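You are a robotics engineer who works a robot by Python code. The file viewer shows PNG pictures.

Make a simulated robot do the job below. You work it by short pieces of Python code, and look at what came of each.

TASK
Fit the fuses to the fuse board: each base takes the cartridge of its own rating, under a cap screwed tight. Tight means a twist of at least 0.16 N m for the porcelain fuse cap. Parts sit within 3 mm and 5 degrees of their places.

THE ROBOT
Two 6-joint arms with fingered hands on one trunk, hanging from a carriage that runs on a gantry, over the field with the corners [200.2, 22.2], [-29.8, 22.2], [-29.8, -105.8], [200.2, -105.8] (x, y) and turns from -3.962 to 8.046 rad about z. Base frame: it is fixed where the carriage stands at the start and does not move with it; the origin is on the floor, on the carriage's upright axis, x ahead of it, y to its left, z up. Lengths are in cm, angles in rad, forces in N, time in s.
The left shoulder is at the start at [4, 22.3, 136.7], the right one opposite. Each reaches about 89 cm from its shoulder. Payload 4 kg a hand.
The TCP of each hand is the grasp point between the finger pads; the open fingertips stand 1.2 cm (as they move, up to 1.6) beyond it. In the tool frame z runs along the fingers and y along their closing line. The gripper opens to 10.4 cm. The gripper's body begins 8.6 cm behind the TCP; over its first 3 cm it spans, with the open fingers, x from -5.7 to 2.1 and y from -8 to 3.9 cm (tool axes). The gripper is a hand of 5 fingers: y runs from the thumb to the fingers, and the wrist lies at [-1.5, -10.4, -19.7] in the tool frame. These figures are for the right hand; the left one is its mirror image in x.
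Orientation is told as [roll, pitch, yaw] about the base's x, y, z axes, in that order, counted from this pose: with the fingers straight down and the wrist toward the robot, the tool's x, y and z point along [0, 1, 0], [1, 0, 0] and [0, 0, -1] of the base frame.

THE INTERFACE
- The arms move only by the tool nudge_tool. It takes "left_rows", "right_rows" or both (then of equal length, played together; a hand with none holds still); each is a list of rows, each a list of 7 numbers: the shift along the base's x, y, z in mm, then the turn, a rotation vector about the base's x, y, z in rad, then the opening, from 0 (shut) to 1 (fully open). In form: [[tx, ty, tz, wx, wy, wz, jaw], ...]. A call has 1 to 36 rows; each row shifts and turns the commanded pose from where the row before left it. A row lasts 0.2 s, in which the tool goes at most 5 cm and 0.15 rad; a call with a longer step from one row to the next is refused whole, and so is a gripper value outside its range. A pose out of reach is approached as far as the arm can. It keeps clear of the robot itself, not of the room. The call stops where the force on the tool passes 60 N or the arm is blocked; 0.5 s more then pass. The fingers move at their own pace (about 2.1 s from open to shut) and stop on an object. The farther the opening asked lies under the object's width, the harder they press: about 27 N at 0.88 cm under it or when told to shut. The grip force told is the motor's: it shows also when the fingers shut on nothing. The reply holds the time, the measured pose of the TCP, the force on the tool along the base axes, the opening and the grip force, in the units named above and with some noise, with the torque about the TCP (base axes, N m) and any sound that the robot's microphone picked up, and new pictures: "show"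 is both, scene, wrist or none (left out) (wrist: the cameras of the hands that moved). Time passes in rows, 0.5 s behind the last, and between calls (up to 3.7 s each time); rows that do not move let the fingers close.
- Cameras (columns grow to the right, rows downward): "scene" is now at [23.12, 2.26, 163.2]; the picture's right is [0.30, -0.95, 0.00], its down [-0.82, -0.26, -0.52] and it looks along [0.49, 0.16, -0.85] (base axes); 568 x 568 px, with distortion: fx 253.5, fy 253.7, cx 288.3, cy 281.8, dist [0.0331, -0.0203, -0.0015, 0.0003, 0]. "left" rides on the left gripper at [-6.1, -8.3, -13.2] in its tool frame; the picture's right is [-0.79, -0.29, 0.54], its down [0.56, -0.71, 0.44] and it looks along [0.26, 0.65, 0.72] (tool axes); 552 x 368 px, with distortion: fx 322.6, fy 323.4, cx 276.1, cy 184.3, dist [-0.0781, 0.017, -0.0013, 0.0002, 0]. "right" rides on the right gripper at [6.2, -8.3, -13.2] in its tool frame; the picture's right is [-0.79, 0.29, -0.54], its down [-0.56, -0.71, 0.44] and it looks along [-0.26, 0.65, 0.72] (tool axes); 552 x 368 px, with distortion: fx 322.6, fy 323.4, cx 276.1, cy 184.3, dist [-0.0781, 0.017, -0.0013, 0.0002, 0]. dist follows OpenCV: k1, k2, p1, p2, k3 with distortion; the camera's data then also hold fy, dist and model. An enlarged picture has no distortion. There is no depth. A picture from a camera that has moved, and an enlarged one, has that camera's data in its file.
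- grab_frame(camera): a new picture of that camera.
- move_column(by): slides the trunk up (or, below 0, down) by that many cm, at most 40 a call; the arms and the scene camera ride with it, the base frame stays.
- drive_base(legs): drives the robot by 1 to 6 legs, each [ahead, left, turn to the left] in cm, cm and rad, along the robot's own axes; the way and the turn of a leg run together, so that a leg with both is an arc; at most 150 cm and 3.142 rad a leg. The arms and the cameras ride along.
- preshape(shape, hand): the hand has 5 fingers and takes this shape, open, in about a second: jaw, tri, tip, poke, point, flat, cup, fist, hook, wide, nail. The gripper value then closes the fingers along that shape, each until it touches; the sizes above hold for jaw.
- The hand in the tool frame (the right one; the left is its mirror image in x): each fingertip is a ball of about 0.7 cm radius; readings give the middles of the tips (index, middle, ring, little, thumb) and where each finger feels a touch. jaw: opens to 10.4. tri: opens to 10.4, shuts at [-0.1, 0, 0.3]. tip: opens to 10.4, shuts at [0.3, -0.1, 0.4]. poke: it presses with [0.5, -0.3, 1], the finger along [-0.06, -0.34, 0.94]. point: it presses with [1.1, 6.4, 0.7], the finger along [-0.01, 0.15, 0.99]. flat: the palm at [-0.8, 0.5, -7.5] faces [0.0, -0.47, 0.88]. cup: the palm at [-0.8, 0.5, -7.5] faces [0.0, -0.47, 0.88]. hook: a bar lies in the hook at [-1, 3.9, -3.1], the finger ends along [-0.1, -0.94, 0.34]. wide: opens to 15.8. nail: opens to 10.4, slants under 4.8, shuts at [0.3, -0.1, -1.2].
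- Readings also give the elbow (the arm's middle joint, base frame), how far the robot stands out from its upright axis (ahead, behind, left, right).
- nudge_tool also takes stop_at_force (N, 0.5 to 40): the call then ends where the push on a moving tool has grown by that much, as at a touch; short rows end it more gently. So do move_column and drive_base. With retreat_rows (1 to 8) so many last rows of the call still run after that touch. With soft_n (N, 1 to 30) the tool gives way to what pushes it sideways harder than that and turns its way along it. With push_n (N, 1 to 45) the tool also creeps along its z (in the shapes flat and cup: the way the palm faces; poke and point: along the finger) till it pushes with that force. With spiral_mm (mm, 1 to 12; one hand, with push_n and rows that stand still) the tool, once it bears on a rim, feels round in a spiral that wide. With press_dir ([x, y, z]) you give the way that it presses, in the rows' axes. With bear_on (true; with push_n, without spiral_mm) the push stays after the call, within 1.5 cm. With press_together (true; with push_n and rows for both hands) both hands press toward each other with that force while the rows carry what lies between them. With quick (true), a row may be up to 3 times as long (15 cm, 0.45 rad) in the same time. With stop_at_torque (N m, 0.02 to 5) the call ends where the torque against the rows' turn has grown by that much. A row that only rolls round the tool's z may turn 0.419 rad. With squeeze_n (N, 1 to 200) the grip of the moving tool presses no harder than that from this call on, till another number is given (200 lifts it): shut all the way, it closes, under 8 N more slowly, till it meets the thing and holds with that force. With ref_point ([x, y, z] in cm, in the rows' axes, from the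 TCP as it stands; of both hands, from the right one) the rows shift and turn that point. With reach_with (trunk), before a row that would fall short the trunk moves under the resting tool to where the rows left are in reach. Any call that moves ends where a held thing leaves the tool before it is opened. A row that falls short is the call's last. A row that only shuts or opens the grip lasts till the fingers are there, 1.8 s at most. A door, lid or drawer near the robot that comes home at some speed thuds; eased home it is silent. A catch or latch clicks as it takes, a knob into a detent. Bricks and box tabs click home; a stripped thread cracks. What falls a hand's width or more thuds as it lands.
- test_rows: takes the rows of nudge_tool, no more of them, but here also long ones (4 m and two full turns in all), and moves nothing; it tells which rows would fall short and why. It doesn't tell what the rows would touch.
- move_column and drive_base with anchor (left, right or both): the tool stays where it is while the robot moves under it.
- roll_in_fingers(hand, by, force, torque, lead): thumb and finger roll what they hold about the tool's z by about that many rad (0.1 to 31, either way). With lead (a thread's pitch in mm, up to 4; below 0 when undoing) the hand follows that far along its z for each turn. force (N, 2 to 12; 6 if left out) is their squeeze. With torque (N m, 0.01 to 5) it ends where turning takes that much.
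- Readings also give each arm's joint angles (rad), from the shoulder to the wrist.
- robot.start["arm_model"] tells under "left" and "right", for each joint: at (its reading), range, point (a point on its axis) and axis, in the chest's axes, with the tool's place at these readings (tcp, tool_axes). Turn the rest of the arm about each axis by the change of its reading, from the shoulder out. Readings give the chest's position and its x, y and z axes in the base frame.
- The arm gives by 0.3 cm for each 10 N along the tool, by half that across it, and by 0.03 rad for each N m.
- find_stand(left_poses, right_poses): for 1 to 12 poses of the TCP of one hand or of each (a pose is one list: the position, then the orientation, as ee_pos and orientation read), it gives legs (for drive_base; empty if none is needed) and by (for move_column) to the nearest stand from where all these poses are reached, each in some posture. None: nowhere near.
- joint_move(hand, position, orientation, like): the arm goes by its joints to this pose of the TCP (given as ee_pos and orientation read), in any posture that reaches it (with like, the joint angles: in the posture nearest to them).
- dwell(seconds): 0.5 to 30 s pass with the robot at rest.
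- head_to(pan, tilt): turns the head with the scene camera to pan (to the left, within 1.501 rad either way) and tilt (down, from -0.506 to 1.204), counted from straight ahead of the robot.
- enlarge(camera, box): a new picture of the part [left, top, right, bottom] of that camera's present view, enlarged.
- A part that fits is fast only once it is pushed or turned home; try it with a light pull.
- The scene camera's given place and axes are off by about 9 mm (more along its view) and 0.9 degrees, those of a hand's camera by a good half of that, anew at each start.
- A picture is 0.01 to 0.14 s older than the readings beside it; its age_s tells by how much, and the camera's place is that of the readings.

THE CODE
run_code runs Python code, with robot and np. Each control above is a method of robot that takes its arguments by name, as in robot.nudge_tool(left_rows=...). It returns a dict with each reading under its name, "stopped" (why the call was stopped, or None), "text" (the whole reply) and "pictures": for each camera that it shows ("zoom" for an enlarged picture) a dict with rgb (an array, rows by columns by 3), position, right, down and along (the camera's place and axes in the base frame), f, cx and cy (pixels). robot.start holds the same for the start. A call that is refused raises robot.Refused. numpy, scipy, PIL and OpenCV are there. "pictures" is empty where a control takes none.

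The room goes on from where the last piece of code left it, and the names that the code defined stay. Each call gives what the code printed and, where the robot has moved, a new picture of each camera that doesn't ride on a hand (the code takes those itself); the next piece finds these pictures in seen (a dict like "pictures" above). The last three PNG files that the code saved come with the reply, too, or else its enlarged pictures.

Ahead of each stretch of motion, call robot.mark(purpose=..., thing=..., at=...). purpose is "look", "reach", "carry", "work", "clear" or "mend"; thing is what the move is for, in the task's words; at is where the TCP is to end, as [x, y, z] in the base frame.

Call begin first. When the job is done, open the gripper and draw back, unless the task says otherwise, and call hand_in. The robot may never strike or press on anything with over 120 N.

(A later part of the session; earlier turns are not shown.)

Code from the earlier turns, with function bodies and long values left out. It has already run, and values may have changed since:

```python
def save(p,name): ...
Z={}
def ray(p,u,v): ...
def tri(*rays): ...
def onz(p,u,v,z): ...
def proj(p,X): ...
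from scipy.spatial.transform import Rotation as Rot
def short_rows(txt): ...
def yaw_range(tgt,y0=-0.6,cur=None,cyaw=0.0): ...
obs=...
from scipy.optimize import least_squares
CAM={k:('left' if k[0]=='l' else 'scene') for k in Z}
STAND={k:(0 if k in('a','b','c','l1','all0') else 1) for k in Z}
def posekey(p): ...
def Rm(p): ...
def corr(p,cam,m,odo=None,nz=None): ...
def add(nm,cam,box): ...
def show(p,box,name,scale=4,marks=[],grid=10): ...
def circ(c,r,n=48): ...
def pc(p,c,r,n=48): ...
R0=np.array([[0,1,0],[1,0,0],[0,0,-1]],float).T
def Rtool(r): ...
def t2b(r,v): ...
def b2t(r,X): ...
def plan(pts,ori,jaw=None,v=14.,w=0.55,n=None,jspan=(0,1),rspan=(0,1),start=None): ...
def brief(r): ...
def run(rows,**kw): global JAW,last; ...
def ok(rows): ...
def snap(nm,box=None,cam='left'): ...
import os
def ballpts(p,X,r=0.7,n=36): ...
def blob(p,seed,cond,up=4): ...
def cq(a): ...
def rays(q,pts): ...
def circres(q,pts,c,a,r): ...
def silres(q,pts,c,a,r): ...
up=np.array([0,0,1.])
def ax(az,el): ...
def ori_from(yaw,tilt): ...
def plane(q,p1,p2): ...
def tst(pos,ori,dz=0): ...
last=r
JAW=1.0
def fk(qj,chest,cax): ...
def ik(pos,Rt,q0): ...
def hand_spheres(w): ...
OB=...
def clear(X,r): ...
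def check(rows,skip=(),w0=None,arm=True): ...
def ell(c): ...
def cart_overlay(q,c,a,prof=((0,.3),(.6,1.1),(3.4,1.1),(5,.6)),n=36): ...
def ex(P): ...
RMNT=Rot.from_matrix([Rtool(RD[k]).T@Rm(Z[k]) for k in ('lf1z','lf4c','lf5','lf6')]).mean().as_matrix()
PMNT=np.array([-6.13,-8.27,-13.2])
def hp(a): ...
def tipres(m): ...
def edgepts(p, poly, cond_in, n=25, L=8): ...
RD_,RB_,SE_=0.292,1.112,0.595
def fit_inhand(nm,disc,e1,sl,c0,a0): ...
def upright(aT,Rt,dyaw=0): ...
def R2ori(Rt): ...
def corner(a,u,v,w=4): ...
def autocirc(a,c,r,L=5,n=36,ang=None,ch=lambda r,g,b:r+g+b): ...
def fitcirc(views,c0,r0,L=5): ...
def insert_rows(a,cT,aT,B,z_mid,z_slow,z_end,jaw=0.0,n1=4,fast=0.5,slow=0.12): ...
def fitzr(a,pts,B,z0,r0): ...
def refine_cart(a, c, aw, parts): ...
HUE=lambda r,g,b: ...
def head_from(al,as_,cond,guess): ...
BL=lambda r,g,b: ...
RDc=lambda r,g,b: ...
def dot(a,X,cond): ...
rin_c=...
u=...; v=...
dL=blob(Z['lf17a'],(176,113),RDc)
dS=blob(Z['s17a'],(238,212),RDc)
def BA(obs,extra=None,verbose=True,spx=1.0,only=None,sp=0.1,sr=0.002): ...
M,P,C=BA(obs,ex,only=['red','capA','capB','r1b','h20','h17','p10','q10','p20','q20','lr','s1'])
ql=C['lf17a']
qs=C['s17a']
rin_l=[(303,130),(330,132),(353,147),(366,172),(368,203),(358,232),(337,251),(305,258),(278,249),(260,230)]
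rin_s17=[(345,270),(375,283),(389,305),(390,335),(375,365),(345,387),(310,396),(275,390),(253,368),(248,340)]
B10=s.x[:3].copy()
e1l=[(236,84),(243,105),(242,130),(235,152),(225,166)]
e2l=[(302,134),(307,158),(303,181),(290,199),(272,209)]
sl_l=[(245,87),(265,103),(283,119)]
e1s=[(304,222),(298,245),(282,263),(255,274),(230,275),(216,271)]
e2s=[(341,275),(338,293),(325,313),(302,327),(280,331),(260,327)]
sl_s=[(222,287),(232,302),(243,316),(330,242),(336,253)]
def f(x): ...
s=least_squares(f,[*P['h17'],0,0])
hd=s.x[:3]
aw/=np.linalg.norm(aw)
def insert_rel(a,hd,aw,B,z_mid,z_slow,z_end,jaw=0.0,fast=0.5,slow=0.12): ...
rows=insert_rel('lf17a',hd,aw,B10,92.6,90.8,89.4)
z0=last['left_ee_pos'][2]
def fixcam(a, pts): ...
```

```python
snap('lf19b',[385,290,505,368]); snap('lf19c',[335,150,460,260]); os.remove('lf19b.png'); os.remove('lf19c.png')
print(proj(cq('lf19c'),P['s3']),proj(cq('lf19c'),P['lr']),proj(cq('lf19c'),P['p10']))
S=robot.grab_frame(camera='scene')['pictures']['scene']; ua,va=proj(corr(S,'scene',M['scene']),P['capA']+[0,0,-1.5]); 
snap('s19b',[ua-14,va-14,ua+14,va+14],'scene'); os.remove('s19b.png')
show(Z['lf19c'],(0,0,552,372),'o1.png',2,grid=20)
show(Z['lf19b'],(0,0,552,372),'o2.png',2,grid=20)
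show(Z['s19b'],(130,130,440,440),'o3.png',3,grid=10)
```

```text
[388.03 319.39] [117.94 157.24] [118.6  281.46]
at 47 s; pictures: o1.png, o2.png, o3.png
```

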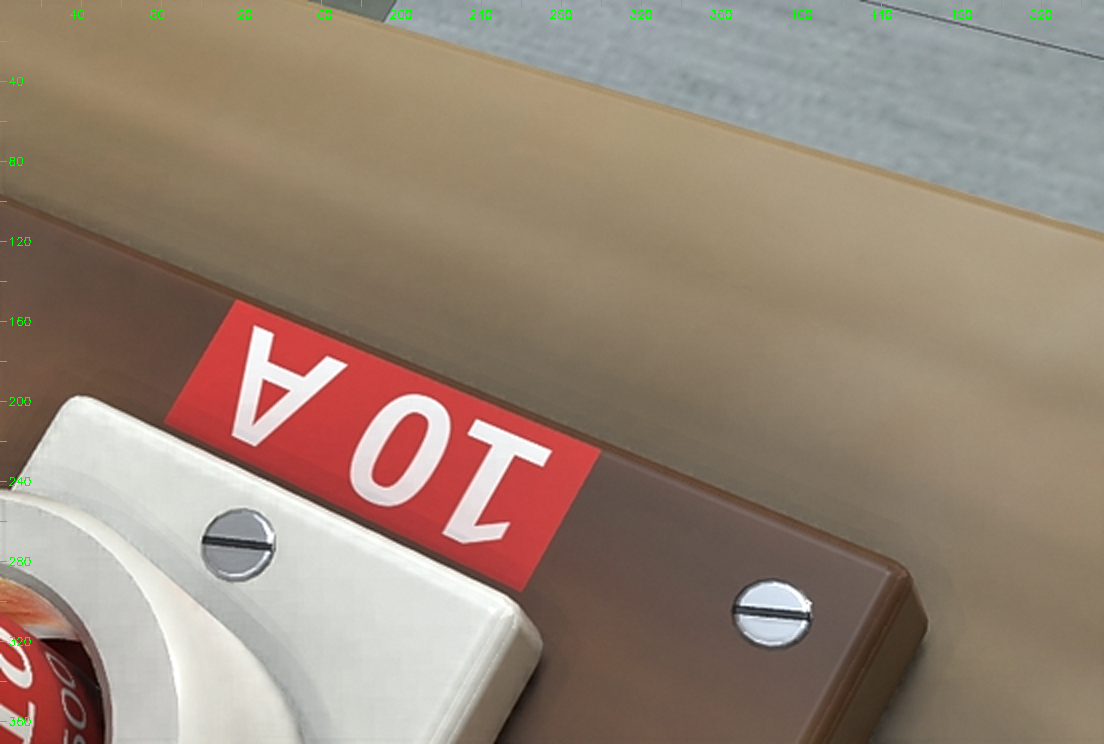

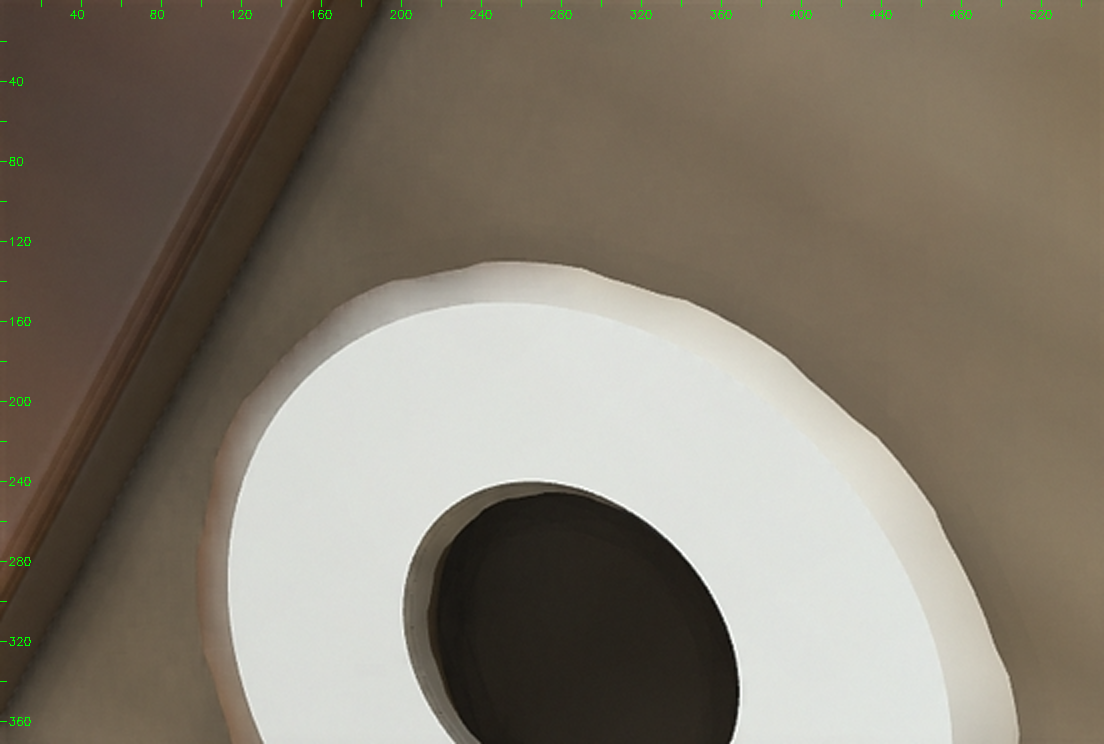

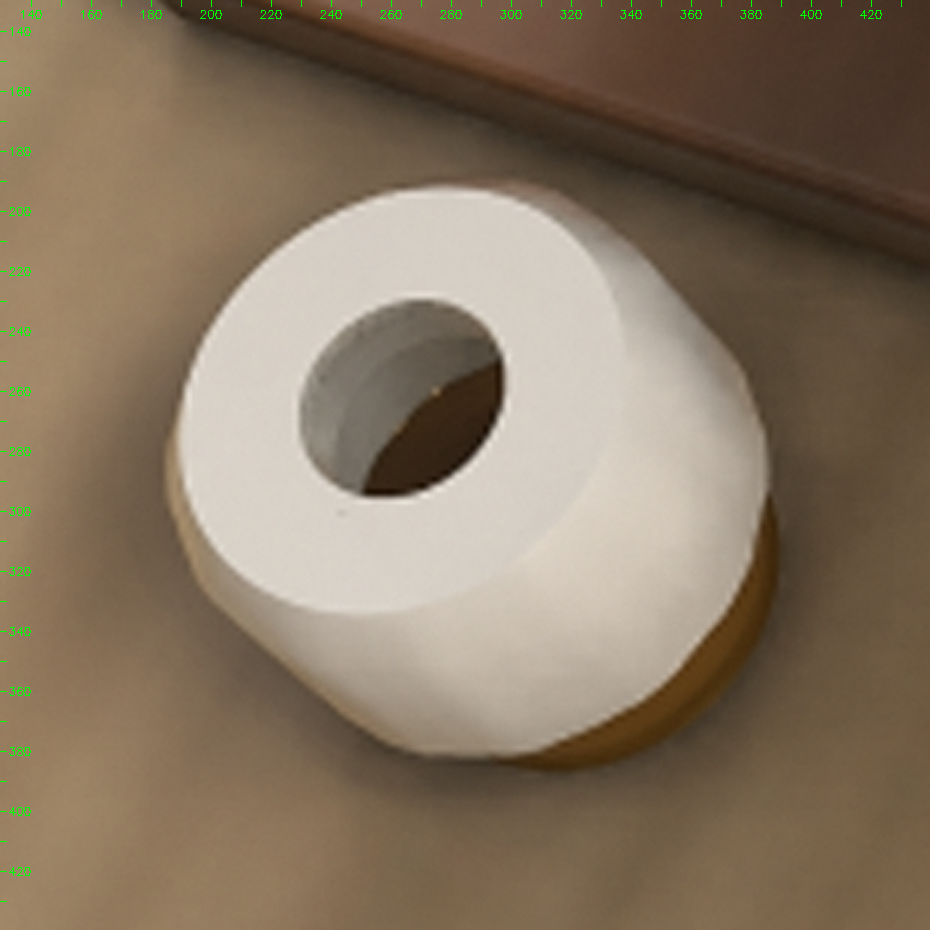

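```python
obs['s3']+=[('lf19c',385.5,305.5)]; obs['lr']+=[('lf19c',117.5,149)]; obs['p10']+=[('lf19c',119,271.5),('s19a',472,367.5)]
obs['s4']+=[('s19a',98.5,446)]
obs['h10']=[('lf19a',*ell(blob(Z['lf19a'],(201,163),RDc))),('s19a',*ell(blob(Z['s19a'],(291,237),RDc)))]
M,P,C=BA(obs,ex,only=['h20','h10','r1b','s3','p10','q10','p20','q20','capB'])
def same(a,b):
    q=dict(Z[a]); 
    for k in('position','right','down','along'): q[k]=C[b][k]
    return q
ql=same('lf19b','lf19a'); qs=same('s19b','s19a')
h_l=[(201,305),(208,270),(235,246),(268,240),(305,250),(340,275),(363,310),(369,345),(215,350)]
o_l=[(113.5,285),(122,233),(155,185),(205,157),(255,150.5),(320,162),(420,230),(465,305),(476,360),(125,355)]
h_s=[(229.5,266),(236,247),(252,233),(272,229),(290,237),(298,255),(292,275),(277,290),(257,295),(238,288)]
o_s=[(189,280),(197,243),(225,209),(275,192),(315,203),(337,240),(330,285),(300,319),(250,333.5),(208,320)]
def f(x):
    c=x[:3]; return np.r_[circres(ql,h_l,c,up,x[3]),circres(ql,o_l,c,up,x[4]),circres(qs,h_s,c,up,x[3]),circres(qs,o_s,c,up,x[4])]
s=least_squares(f,[*P['capA'],.6,1.3]); print('capA',s.x.round(3).tolist(),np.abs(s.fun).max()); CA=s.x[:3].copy()
def fitzr2(q,pts,B,z0,r0):
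    s=least_squares(lambda x:circres(q,pts,np.array([B[0],B[1],x[0]]),up,x[1]),[z0,r0]); print(s.x.round(2),np.abs(s.fun).max().round(3))
fitzr2(qs,[(380,260),(386,285),(380,318),(355,358),(325,374),(290,382),(262,378)],CA,84,1.7)
fitzr2(qs,[(389,312),(385,338),(367,364),(340,382),(315,386)],CA,82.2,1.3)
print('body r',silres(qs,[(350,222),(370,243),(215,338),(240,360)],CA,up,0))
```

```text
chi2 97.3 dof 159
scene [ 1.08  0.22 -0.07] [ 2.02  5.34 -2.78] left [-0.55 -0.14  0.28] [  4.72  -2.79 -10.37] sd [0.06 0.05 0.1 ]
lf17a [0.   0.1  0.06] [ 0.71 -0.22  0.11]
lf19a [-0.08  0.12  0.03] [ 0.81  0.69 -0.34]
lf13a [-0.02 -0.02 -0.05] [ 0.41  0.14 -0.11]
lf1 [0.   0.01 0.  ] [ 0.05 -0.07  0.07]
l2 [ 0.09 -0.03  0.07] [-0.7  -1.24  0.27]
l1 [ 0.02 -0.02 -0.05] [-0.5  -0.13 -0.03]
lf12a [ 0. -0.  0.] [-0.03 -0.03  0.01]
lf9a [-0.05 -0.1  -0.02] [-1.22 -0.72 -0.09]
lf6a [-0.    0.04 -0.05] [ 0.66  0.61 -0.01]
lf4a [ 0.02 -0.04  0.01] [-1.04 -0.22  1.99]
capB [43.96 28.3  86.37] sd [0.08 0.11 0.2 ] res [0.4, 0.4]
s3 [48.64  3.55 83.66] sd [0.08 0.07 0.1 ] res [1.1, 0.1, 0.4]
p20 [60.07  5.23 84.92] sd [0.1  0.08 0.18] res [0.4, 0.7, 0.5]
p10 [52.51  5.24 84.88] sd [0.08 0.07 0.11] res [0.8, 0.3, 0.4, 0.1, 0.1, 0.3]
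r1b [65.83 25.97 82.14] sd [0.09 0.06 0.11] res [0.9, 0.2]
h20 [60.11  8.14 89.84] sd [0.08 0.06 0.09] res [0.0, 0.0, 0.0]
q10 [52.53 11.02 84.87] sd [0.07 0.06 0.11] res [0.4, 0.3, 0.4, 0.7]
q20 [60.11 11.   84.87] sd [0.1  0.06 0.14] res [0.1, 0.2]
h10 [52.48  8.1  89.89] sd [0.08 0.06 0.12] res [0.3, 0.4]
capA [45.001, 8.481, 86.607, 0.696, 1.503] 0.028961137392502057
[83.85  1.7 ] 0.04
[82.21  1.31] 0.009
body r [1.72 1.74 1.67 1.66]
at 47 s; pictures: none, as the robot has not moved
```

```python
ZT=82.15; B10=np.array([52.52,8.13,87.62]); B20=np.array([60.10,8.12,87.62])
OB.pop('red',None); OB['red10']=(52.5,8.1,1.12,89.9); OB['blue']=(60.1,8.14,1.12,89.9); OB['capA']=(45.0,8.48,1.72,86.6); OB['capB']=(43.96,28.3,1.72,86.6)
OB['b10']=(52.52,8.13,2.15,87.65); OB['b20']=(60.1,8.12,2.15,87.65)
PMC=np.array([-0.40,-0.08,0.33])
def Ry(yaw): return Rot.from_euler('z',yaw).as_matrix()@R0
for B in (B10,B20):
    qj=np.array(last['left_joint angles']); out=[]
    for yaw in list(np.arange(-0.5,1.9,0.3)):
        qj,pts,e=ik(np.array([B[0],B[1],90.8])-Ry(yaw)@[-.4,-.08,0],Ry(yaw),qj); out.append((round(yaw,1),qj.round(2).tolist(),pts[3].round(0).tolist(),round(e,2)))
    qj=np.array(last['left_joint angles'])
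    for yaw in list(np.arange(-0.8,-2.1,-0.3)):
        qj,pts,e=ik(np.array([B[0],B[1],90.8])-Ry(yaw)@[-.4,-.08,0],Ry(yaw),qj); out.insert(0,(round(yaw,1),qj.round(2).tolist(),pts[3].round(0).tolist(),round(e,2)))
    for o in out: print(o)
    print()
yawA=1.0; tcpA=CA+[0,0,-1.25]-Ry(yawA)@PMC; print(tcpA)
p0=np.array(last['left_ee_pos']); hov=tcpA+[-0.1,0.1,3.3]
rows=plan([p0+[0,0,2.3],p0+[-3,0.1,3.6],hov+[0.8,0,2.0],hov],yawA,0.5,n=15,rspan=(0.12,0.95),jspan=(0.2,0.6))
check(rows); ok(rows); check(rows+[[0,0,-11,0,0,0,0.5]]*3); print(np.abs(np.array(rows)).max(0))
```

```text
(np.float64(-2.0), [0.41, 0.43, 0.0, 1.72, 1.25, -2.21, -1.48], [28.0, 13.0, 100.0], np.float64(0.0))
(np.float64(-1.7), [0.32, 0.53, 0.0, 1.82, 1.3, -1.98, -1.23], [25.0, 16.0, 101.0], np.float64(0.0))
(np.float64(-1.4), [0.22, 0.61, 0.0, 1.92, 1.29, -1.75, -0.97], [22.0, 18.0, 101.0], np.float64(0.0))
(np.float64(-1.1), [0.11, 0.67, 0.0, 2.03, 1.2, -1.55, -0.7], [19.0, 20.0, 101.0], np.float64(0.0))
(np.float64(-0.8), [0.01, 0.67, 0.0, 2.13, 1.01, -1.42, -0.4], [16.0, 20.0, 101.0], np.float64(0.0))
(np.float64(-0.5), [-0.05, 0.59, 0.0, 2.2, 0.75, -1.4, -0.12], [15.0, 18.0, 99.0], np.float64(0.0))
(np.float64(-0.2), [-0.06, 0.43, 0.0, 2.24, 0.45, -1.47, 0.09], [14.0, 13.0, 96.0], np.float64(0.0))
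(np.float64(0.1), [-0.03, 0.23, 0.0, 2.24, 0.13, -1.56, 0.22], [15.0, 6.0, 94.0], np.float64(0.0))
(np.float64(0.4), [0.01, 0.06, 0.0, 2.19, -0.19, -1.6, 0.35], [16.0, 0.0, 94.0], np.float64(0.0))
(np.float64(0.7), [0.05, -0.08, 0.0, 2.12, -0.46, -1.62, 0.52], [18.0, -4.0, 94.0], np.float64(0.0))
(np.float64(1.0), [0.1, -0.16, 0.0, 2.02, -0.68, -1.68, 0.75], [20.0, -7.0, 94.0], np.float64(0.0))
(np.float64(1.3), [0.17, -0.19, 0.0, 1.91, -0.83, -1.78, 1.0], [22.0, -8.0, 95.0], np.float64(0.0))
(np.float64(1.6), [0.24, -0.19, 0.0, 1.8, -0.9, -1.92, 1.26], [24.0, -8.0, 96.0], np.float64(0.0))

(np.float64(-2.0), [0.67, 0.3, 0.0, 1.32, 0.97, -2.22, -1.7], [36.0, 9.0, 104.0], np.float64(0.0))
(np.float64(-1.7), [0.58, 0.37, 0.0, 1.46, 1.07, -2.05, -1.4], [33.0, 11.0, 103.0], np.float64(0.0))
(np.float64(-1.4), [0.48, 0.42, 0.0, 1.6, 1.1, -1.87, -1.12], [30.0, 13.0, 101.0], np.float64(0.0))
(np.float64(-1.1), [0.37, 0.46, 0.0, 1.74, 1.04, -1.7, -0.84], [27.0, 14.0, 100.0], np.float64(0.0))
(np.float64(-0.8), [0.28, 0.45, 0.0, 1.86, 0.89, -1.57, -0.56], [24.0, 14.0, 99.0], np.float64(0.0))
(np.float64(-0.5), [0.22, 0.4, 0.0, 1.94, 0.66, -1.51, -0.29], [23.0, 12.0, 98.0], np.float64(0.0))
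(np.float64(-0.2), [0.19, 0.29, 0.0, 1.98, 0.39, -1.51, -0.06], [22.0, 8.0, 96.0], np.float64(0.0))
(np.float64(0.1), [0.19, 0.16, 0.0, 1.98, 0.09, -1.53, 0.14], [22.0, 4.0, 95.0], np.float64(0.0))
(np.float64(0.4), [0.21, 0.04, 0.0, 1.94, -0.2, -1.55, 0.34], [23.0, -0.0, 95.0], np.float64(0.0))
(np.float64(0.7), [0.25, -0.06, 0.0, 1.86, -0.45, -1.58, 0.57], [24.0, -3.0, 95.0], np.float64(0.0))
(np.float64(1.0), [0.29, -0.12, 0.0, 1.76, -0.65, -1.64, 0.82], [26.0, -5.0, 96.0], np.float64(0.0))
(np.float64(1.3), [0.36, -0.15, 0.0, 1.64, -0.78, -1.75, 1.09], [28.0, -6.0, 97.0], np.float64(0.0))
(np.float64(1.6), [0.44, -0.15, 0.0, 1.51, -0.83, -1.89, 1.36], [30.0, -7.0, 98.0], np.float64(0.0))

[44.71  8.76 85.69]
clearances (cm,row,sphere) {'b10': (0.81, 0, 0), 'red10': (1.0, 0, 0), 'capA': (1.78, 14, 3)} forearm 4.7 q [-0.13 -0.17  0.    2.22 -0.68 -1.62  0.74]
clearances (cm,row,sphere) {'b10': (0.81, 0, 0), 'red10': (1.0, 0, 0), 'capA': (0.71, 16, 3), 'board': (1.26, 17, 0), 'table': (2.44, 17, 3)} forearm 4.7 q [-0.19 -0.16  0.    2.15 -0.66 -1.52  0.81]
[12.18  0.61  7.26  0.    0.    0.16  0.5 ]
at 47 s; pictures: scene
```

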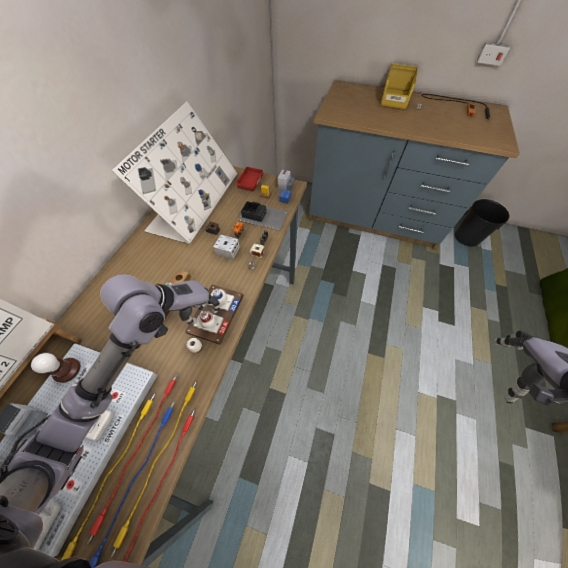

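```python
S0=corr(robot.start['pictures']['scene'],'scene',M['scene']); 
S1=corr(Z['s4'],'scene',M['scene']); 
S1=dict(robot.start['pictures']['scene']); 
for k in('position','right','down','along'): S1[k]=Z['s4'][k]
S1=corr(S1,'scene',M['scene'])
for nm,a,b in [('breaker lever',(174,517),(59,520)),('breaker top far',(183,497),(70,501)),('switch',(213,419),(115,424)),('bulb',(168,367),(69,371)),('board corner',(254,374),(169,378)),('board corner2',(191,544),(79,543)),('relay1',(140,415),(35,420))]:
    print(nm,tri(ray(S0,*a),ray(S1,*b)))
print(last['left_elbow'],last['trunk travel left (down, up)'])
```

```text
breaker lever (array([ 1.66, 20.13, 88.38]), [0.01, 0.01])
breaker top far (array([ 5.4 , 19.93, 88.55]), [0.05, 0.05])
switch (array([21.39, 20.95, 86.63]), [0.06, 0.06])
bulb (array([28.92, 35.65, 94.11]), [0.06, 0.06])
board corner (array([35.76, 15.49, 83.08]), [0.08, 0.08])
board corner2 (array([-2.18, 15.33, 84.22]), [0.32, 0.32])
relay1 (array([16.87, 36.82, 92.32]), [0.08, 0.08])
[14.57, 16.96, 98.88] [-61.2, 18.8]
at 47 s; pictures: none, as the robot has not moved
```

```python
r=robot.move_column(by=4.5); last=r; brief(r)
OB['breaker']=(3,20,5,88.6); OB['switch']=(21.4,21,4,86.7); OB['bulb']=(28.9,35.7,3.5,95); OB['relay1']=(16.9,36.8,5,92.5)
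p0=np.array(last['left_ee_pos'])
rows=plan([p0+[-3.5,0.05,-0.3],hov+[0.8,0,2.0],hov],yawA,0.5,n=14,rspan=(0,0.95),jspan=(0,0.5))
check(rows); print(np.abs(np.array(rows)).max(0))
robot.mark(purpose='reach',thing='porcelain fuse cap',at=[float(x) for x in tcpA])
if ok(rows):
    run(rows); snap('lf20')
```

```text
t 48.0 stop None pos [52.76, 8.51, 93.43] ori [-0.014, 0.02, -0.555] F [-0.1, -0.6, -0.3] T [0.0, 0.0, 0.0] w 4.46 g 0.0
    left_fingertips: [[-0.78, 2.8, 0.45], [1.02, -0.41, -4.77], [2.58, -0.7, -5.48], [4.15, -0.9, -6.17], [0.01, -2.99, 0.34]]
clearances (cm,row,sphere) {'red10': (1.66, 7, 0), 'capA': (1.78, 13, 3)} forearm 7.1 q [-0.2  -0.15  0.    2.11 -0.66 -1.49  0.84]
[9.63 0.93 6.2  0.   0.   0.15 0.5 ]
Traceback (most recent call last):
  File "code62", line 8, in <module>
    run(rows); snap('lf20')
    ~~~^^^^^^
  File "code16", line 27, in run
    r=robot.nudge_tool(left_rows=rows,**kw); last=r; JAW=rows[-1][6]; brief(r); return r
Refused: row 7 steps farther than a row can; nothing moved
at 48 s; pictures: scene
```

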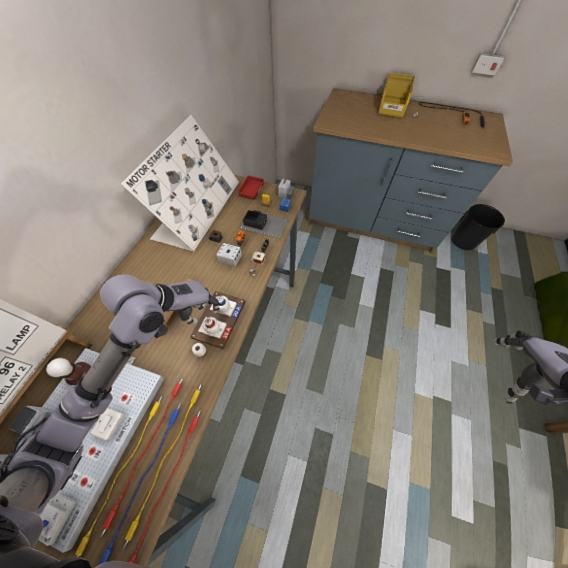

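```python
rows=plan([p0+[-3.5,0.05,-0.3],hov+[0.8,0,2.0],hov],yawA,0.5,n=15,rspan=(0,0.97),jspan=(0,0.5))
print(np.abs(np.array(rows)).max(0).round(3).tolist())
if ok(rows):
    run(rows); snap('lf20')
```

```text
[8.989, 0.843, 5.71, 0.002, 0.002, 0.139, 0.5]
t 51.5 stop None pos [44.64, 8.98, 89.06] ori [-0.004, -0.003, 1.002] F [-0.2, 0.4, 0.9] T [0.01, 0.03, 0.01] w 5.15 g 0.0
    left_fingertips: [[-0.77, 3.21, 0.43], [1.02, -0.41, -4.77], [2.58, -0.7, -5.48], [4.15, -0.9, -6.17], [0.02, -3.29, 0.31]]
    left joints allow a turn about the tool's z of: [2.967, -0.873]
at 51 s; pictures: scene, lf20.png
```

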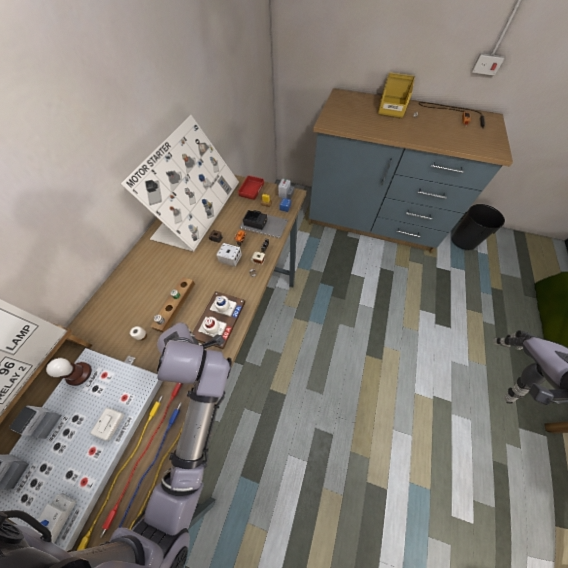

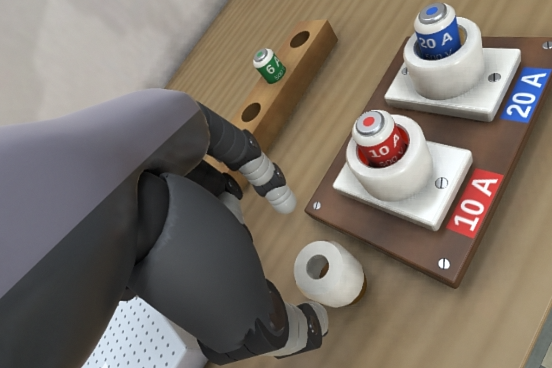

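```python
snap('lf20a',[275,195,465,315]); snap('lf20b',[335,0,552,200]); snap('lf20c',[285,232,385,312]); [os.remove('lf20'+k+'.png') for k in 'abc']
def screwc(a,X,rad=0.3):
    # centre of a round screw head near its predicted pixel
    q=cq(a); u,v=proj(q,X); r=np.linalg.norm(proj(q,np.array(X)+q['right']*rad)-[u,v]); return u,v,r
for a in('lf20a','lf20b'):
    print(a,{k:proj(cq(a),P[k]).round(1).tolist() for k in('s2','s3','s4','p10','p20','h10','h20','lr','lb')})
show(Z['lf20a'],(0,0,552,372),'o1.png',2,grid=20)
show(Z['lf20b'],(0,0,552,372),'o2.png',2,grid=20)
show(Z['lf20c'],(0,0,552,372),'o3.png',2,pc(cq('lf20c'),CA,1.5)+pc(cq('lf20c'),CA,.7),grid=20)
```

```text
lf20a {'s2': [809.1, -435.5], 's3': [479.9, 203.6], 's4': [114.8, 36.5], 'p10': [470.7, -26.1], 'p20': [635.6, -334.0], 'h10': [259.3, -199.5], 'h20': [451.4, -524.7], 'lr': [659.0, -48.3], 'lb': [734.5, -203.1]}
lf20b {'s2': [533.2, 82.5], 's3': [327.7, 481.3], 's4': [99.8, 377.1], 'p10': [322.0, 338.0], 'p20': [424.9, 145.8], 'h10': [190.1, 229.8], 'h20': [309.9, 26.8], 'lr': [439.5, 324.2], 'lb': [486.7, 227.5]}
at 51 s; pictures: o1.png, o2.png, o3.png
```

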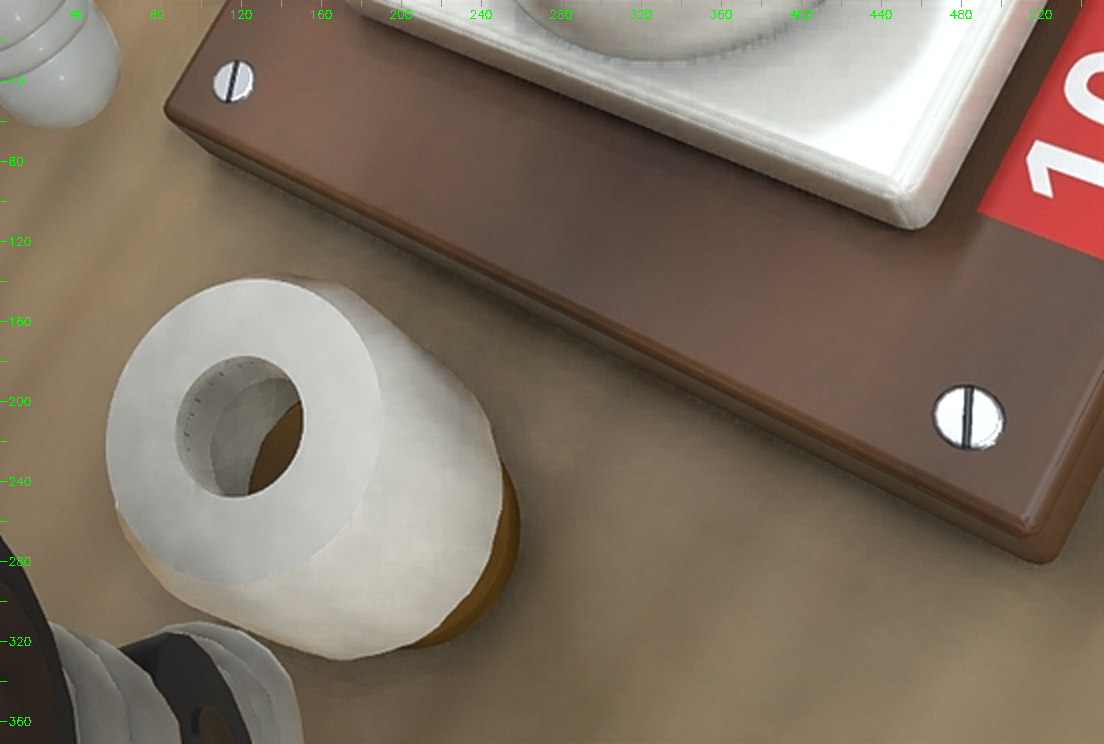

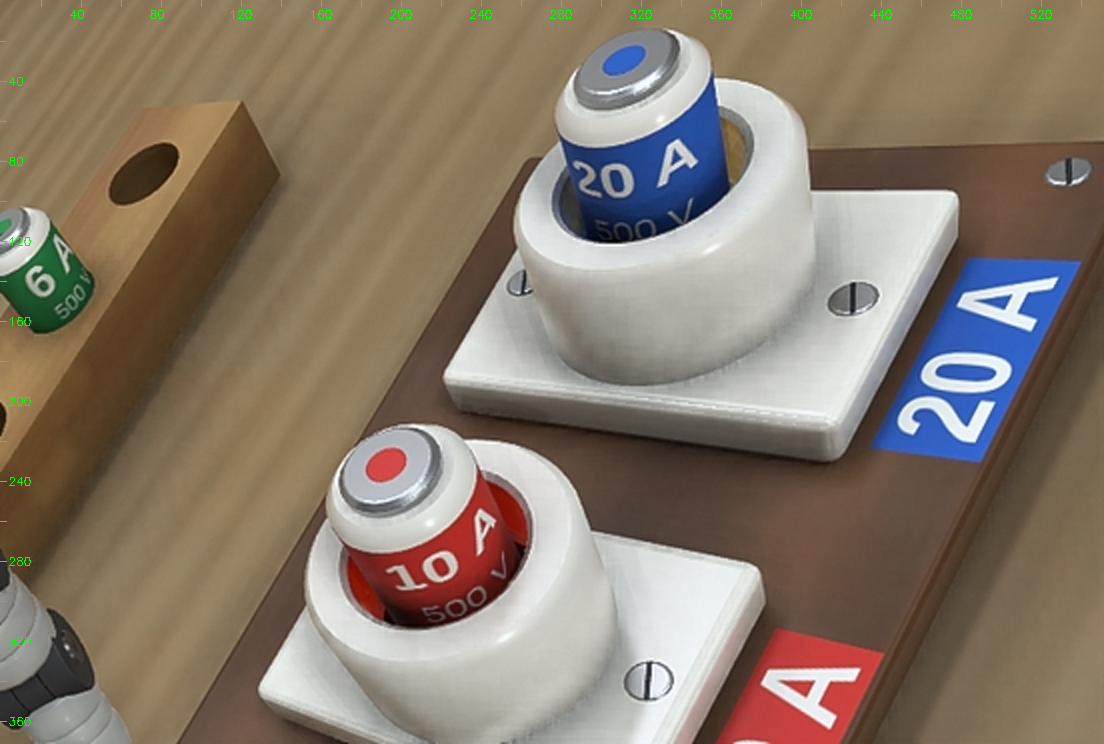

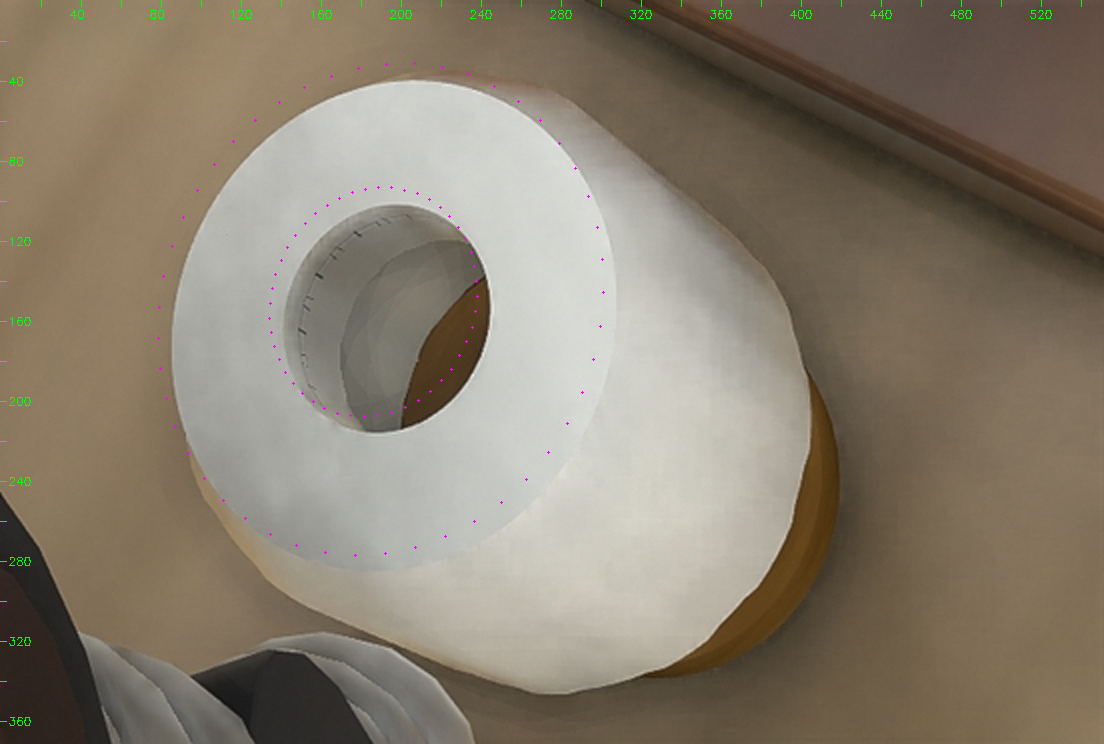

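```python
NZ={}
def pnp(items,sp=0.15,sr=0.002):
    def f(x):
        return np.r_[np.concatenate([proj(corr(Z[a],'left',M['left'],None,x),P[k] if isinstance(k,str) else k)-[u_,v_] for a,k,u_,v_ in items])/1.2,x[:3]/sp,x[3:]/sr]
    s=least_squares(f,np.zeros(6)); NZ[posekey(Z[items[0][0]])]=s.x; print('pose fix',s.x[:3],s.x[3:]*1000,'res px',(np.abs(s.fun[:-6]).max()*1.2).round(1)); return s.x
def cq(a): return corr(Z[a],CAM[a],M[CAM[a]],None,NZ.get(posekey(Z[a])))
def hp(a):
    Rt=Rm(Z[a]); o=np.array(Z[a]['position'],float); nz=NZ.get(posekey(Z[a]))
    if nz is not None: o=o+nz[:3]; Rt=Rot.from_rotvec(nz[3:]).as_matrix()@Rt
    Rt=Rt@RMNT.T; return o-Rt@PMNT,Rt
pnp([('lf20a','s4',116.3,39.8),('lf20a','s3',484,208),('lf20b','s2',533.5,85.5),('lf20b','p20',426,148.5),('lf20b','p10',323.5,340),('lf20b','h10',192,231.5),('lf20b','h20',311.3,29.5),('lf20b','lr',441.5,326.5),('lf20b','lb',488.5,230.5)])
q=cq('lf20c')
h20c=[(141,167),(148,135),(170,109),(200,101),(230,114),(244,150),(236,187),(212,210),(186,215),(155,201)]
o20c=[(85,175),(97,115),(140,62),(205,39),(260,55),(300,105),(306,160),(280,230),(235,272),(180,285),(120,258)]
s=least_squares(lambda x:np.r_[circres(q,h20c,x[:3],up,0.696),circres(q,o20c,x[:3],up,1.503)],CA); print(s.x,CA,np.abs(s.fun).max())
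s=least_squares(lambda x:np.r_[circres(q,h20c,np.r_[x[:2],CA[2]],up,x[2]),circres(q,o20c,np.r_[x[:2],CA[2]],up,x[3])],[*CA[:2],.7,1.5]); print(s.x.round(3).tolist(),np.abs(s.fun).max())
CA[:2]=(CA[:2]+s.x[:2])/2
p,Rt=hp('lf20c'); dl=p-last['left_ee_pos']; print('dl',dl)
tcpA=CA+[0,0,-1.25]-Ry(yawA)@PMC; tg=tcpA-dl; print(tg)
rows=plan([tg+[0,0,1.8],tg],yawA,JAW,n=6); check(rows)
run(rows); snap('lf21a',[235,185,365,315])
p,Rt=hp('lf21a'); print('mid',p+Rt@PMC,CA)
```

```text
pose fix [0.01 0.07 0.05] [ 0.06 -1.09 -1.26] res px 0.9
[45.    8.52 86.49] [45.    8.48 86.61] 0.024685065328993172
[45.005, 8.456, 0.698, 1.489] 0.021632840332842962
dl [ 0.04 -0.14  0.01]
[44.67  8.89 85.67]
clearances (cm,row,sphere) {'capA': (0.65, 3, 3), 'board': (1.23, 5, 0), 'b10': (2.87, 5, 1), 'table': (2.42, 5, 0)} forearm 9.8 q [-0.23 -0.13  0.    2.03 -0.65 -1.4   0.92]
t 53.1 stop None pos [44.5, 8.81, 85.61] ori [-0.004, -0.003, 1.002] F [0.2, -0.1, -0.6] T [0.02, 0.01, 0.01] w 5.15 g 0.1
    left_fingertips: [[-0.77, 3.21, 0.43], [1.02, -0.41, -4.77], [2.58, -0.7, -5.48], [4.15, -0.9, -6.17], [0.02, -3.29, 0.31]]
    left joints allow a turn about the tool's z of: [2.967, -1.047]
mid [44.97  8.26 85.48] [45.    8.47 86.61]
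at 53 s; pictures: scene, lf21a.png
```

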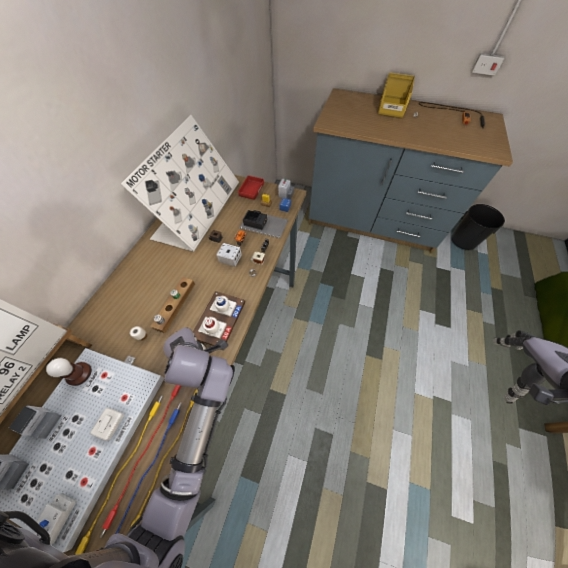

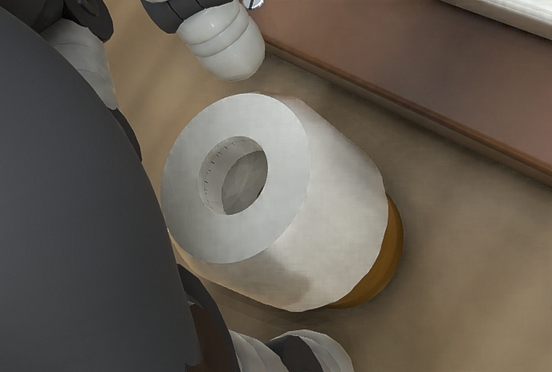

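```python
def frame(a_):
    e1=np.cross(a_,[0,1,0.]); e1/=np.linalg.norm(e1); return e1,np.cross(a_,e1)
def arc_edges(a,c,aw,r,t0,t1,n,L,ch=lambda r,g,b:r+g+b):
    q=cq(a); d=q['position']-c; e1=d-(d@aw)*aw; e1/=np.linalg.norm(e1); e2=np.cross(aw,e1)
    T=np.linspace(t0,t1,n); U=np.array([proj(q,c+r*(np.cos(t)*e1+np.sin(t)*e2)) for t in T]); U2=np.array([proj(q,c+r*(np.cos(t+.01)*e1+np.sin(t+.01)*e2)) for t in T])
    tn=U2-U; nn=np.c_[tn[:,1],-tn[:,0]]; nn/=np.linalg.norm(nn,axis=1)[:,None]
    return edgepts(Z[a],list(zip(U,nn)),ch,L=L)
def fit_cap(a,c0,hole,outer,sleeve=None,sil=None,fixaxis=False):
    q=cq(a); p,Rt=hp(a)
    def f(x):
        c=x[:3]; aw=np.array([x[3],x[4],-1]); aw/=np.linalg.norm(aw)
        r=[circres(q,hole,c,aw,0.697)/0.01,circres(q,outer,c,aw,1.497)/0.012]
        if sleeve is not None: r.append(circres(q,sleeve,c+aw*4.4,aw,1.31)/0.015)
        if sil is not None: r.append(silres(q,sil,c,aw,1.7)/0.04)
        r.append(x[3:5]/(1e-4 if fixaxis else 0.2)); return np.concatenate(r)
    s=least_squares(f,[*c0,0,0],loss='soft_l1'); c=s.x[:3]; aw=np.array([s.x[3],s.x[4],-1]); aw/=np.linalg.norm(aw)
    print('cap top',c,'axis',aw.round(3).tolist(),'cost',round(2*s.cost,1),len(s.fun),'| tool',Rt.T@(c-p),(Rt.T@aw).round(3).tolist()); return c,aw
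def auto_cap(a,c,aw,L=(12,4),sleeve=True,fixaxis=False,name='o1.png',oarc=(-2.6,2.6),sarc=(-0.9,0.9)):
    for l in L:
        hole=arc_edges(a,c,aw,0.697,0,2*np.pi,25,l); outer=arc_edges(a,c,aw,1.497,1.0,2*np.pi-1.0,24,l)
        sl=arc_edges(a,c+aw*4.4,aw,1.31,*sarc,10,l,lambda r,g,b:(r-b)/(r+g+b+20)) if sleeve else None
        c,aw=fit_cap(a,c,hole,outer,sl,fixaxis=fixaxis)
    if name: show(Z[a],(0,0,552,372),name,2,list(hole)+list(outer)+(list(sl) if sleeve else []),grid=20)
    return c,aw
c,aw=auto_cap('lf21a',CA,-up)
```

```text
cap top [45.02  8.38 86.49] axis [-0.007, 0.004, -1.0] cost 341.7 61 | tool [-0.38  0.05 -0.69] [0.011, -0.002, 1.0]
cap top [45.02  8.37 86.51] axis [-0.004, 0.002, -1.0] cost 41.1 61 | tool [-0.39  0.04 -0.7 ] [0.008, -0.003, 1.0]
at 53 s; pictures: o1.png
```

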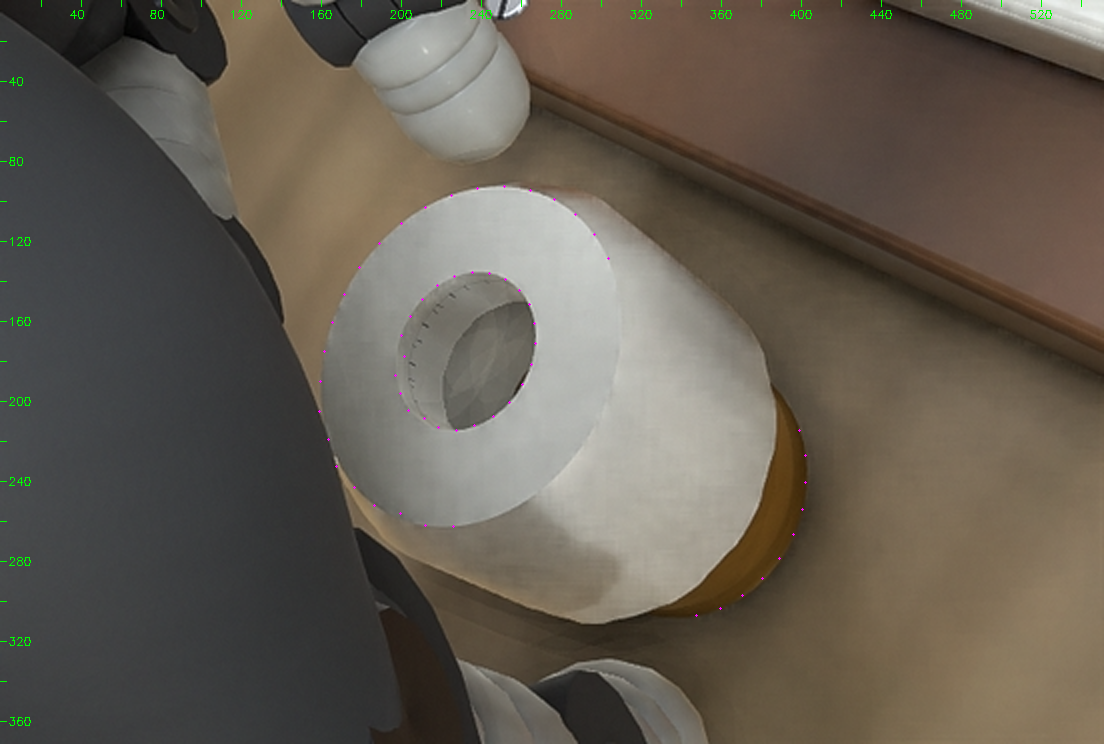

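```python
run([[0,0,0,0,0,0,0.0],[0,0,0,0,0,0,0.0]],squeeze_n=15)
snap('lf22a',[235,185,365,315]); os.remove('lf22a.png')
c,aw=auto_cap('lf22a',c,aw)
```

```text
t 54.8 stop None pos [44.51, 8.81, 85.61] ori [-0.004, -0.003, 1.002] F [-0.4, 0.2, 0.8] T [-0.02, 0.02, 0.01] w 3.22 g 14.6
    left_mean force: [0.04, 0.19, 0.04]
    left_fingertips: [[-0.74, 2.1, 0.44], [1.08, -0.34, -5.04], [2.68, -0.74, -5.94], [4.27, -1.0, -6.5], [0.21, -2.19, 0.21]]
    left_touch: [[-0.61, 1.72, 0.28], -, -, -, [0.19, -1.68, 0.18]]
    left joints allow a turn about the tool's z of: [2.967, -1.047]
cap top [44.94  8.44 86.52] axis [-0.019, -0.001, -1.0] cost 284.8 61 | tool [-0.28  0.05 -0.71] [0.018, -0.013, 1.0]
cap top [44.94  8.46 86.5 ] axis [-0.018, -0.004, -1.0] cost 98.0 61 | tool [-0.27  0.07 -0.69] [0.015, -0.015, 1.0]
at 55 s; pictures: scene, o1.png
```

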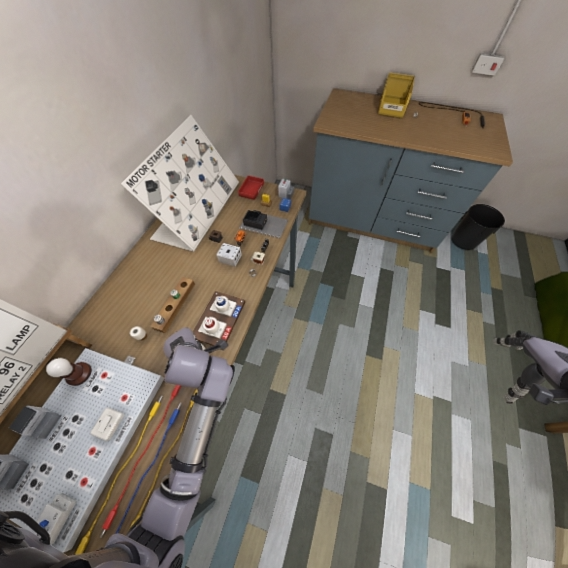

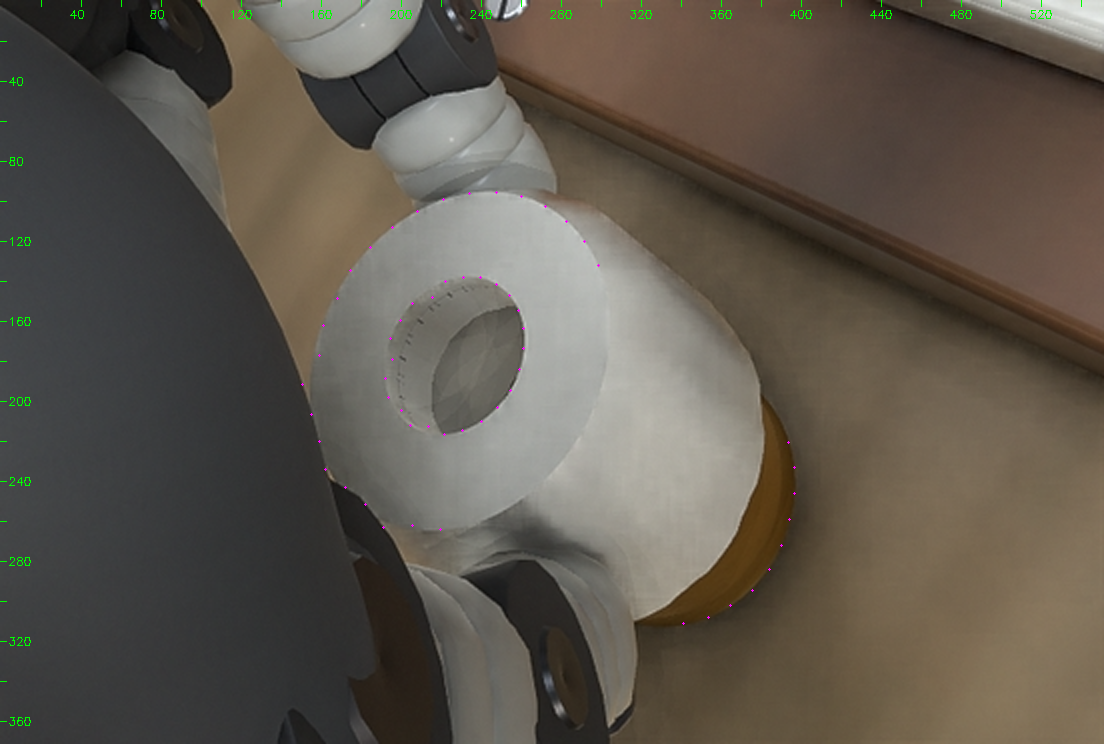

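```python
p,Rt=hp('lf22a'); cT=np.array([-0.36,0.0,-0.7]); 
yawS=1.5; top=np.array([B10[0],B10[1],95.2]); tg=top-Ry(yawS)@cT-np.array([0.1,-0.12,0.05]); print(tg)
p0=np.array(last['left_ee_pos'])
rows=plan([p0+[0,0,3.0],p0+[1.2,-0.05,7.6],tg+[-2.6,0.1,0.7],tg],yawS,0.0,n=12,rspan=(0.15,1))
pp=p0.copy();RR=Rtool(last)
for row in rows:
    pp=pp+np.array(row[:3])/10; RR=Rot.from_rotvec(row[3:6]).as_matrix()@RR; print(pp+RR@cT-[0,0,4.4],end=' ')
OB.pop('capA'); check(rows,w0=3.4)
robot.mark(purpose='carry',thing='porcelain fuse cap',at=[float(tg[0]),float(tg[1]),91.3])
if ok(rows):
    run(rows); snap('lf23'); 
```

```text
[52.06  8.28 94.45]
[44.81  8.62 82.49] [44.81  8.62 83.42] [44.82  8.63 84.62] [44.92  8.64 86.09] [45.29  8.64 87.77] [45.88  8.63 89.24] [46.83  8.57 90.29] [48.35  8.41 91.13] [49.8   8.31 91.45] [50.95  8.27 91.32] [51.85  8.25 91.02] [52.42  8.25 90.75] clearances (cm,row,sphere) {'board': (2.05, 0, 0), 'table': (2.93, 0, 3)} forearm 9.8 q [ 0.21 -0.19  0.    1.82 -0.88 -1.85  1.19]
left hand would fall short: row 7, 8, 9 (row 7: the arm would meet the robot's body; short by 0.9 cm and 0.035 rad; another posture of the arm reaches the last pose; with reach_with the robot looks for a place from which the rows are in reach)
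left fingertips at the last pose, as now bent (base frame): [[53.0, 10.3, 94.1], [51.2, 7.9, 99.6], [49.6, 7.7, 100.4], [48.0, 7.5, 101.0], [51.8, 6.0, 94.3]]
at 55 s; pictures: scene
```

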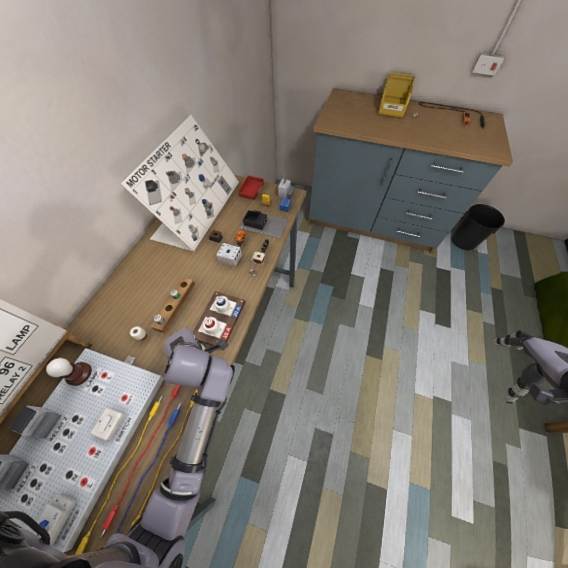

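```python
for yawS,rs in [(1.5,(0.6,1)),(1.4,(0.6,1)),(1.3,(0.6,1)),(1.2,(0.6,1)),(1.0,(0.6,1))]:
    tg=top-Ry(yawS)@cT-np.array([0.1,-0.12,0.05])
    rows=plan([p0+[0,0,3.0],p0+[1.2,-0.05,7.6],tg+[-2.6,0.1,0.7],tg],yawS,0.0,n=13,rspan=rs)
    n=int((yawS+1.8)/0.2)
    more=[[0,0,-32,0,0,0,0]]+[[0,0,-1.1,0,0,-0.2,0]]*n
    print(yawS,np.abs(np.array(rows))[:,5].max().round(3),robot.test_rows(left_rows=rows+more)['text'].split('\n')[0][:200])
```

```text
1.5 0.123 every row is in reach
1.4 0.099 every row is in reach
1.3 0.074 every row is in reach
1.2 0.049 every row is in reach
1.0 0.0 every row is in reach
at 55 s; pictures: scene
```

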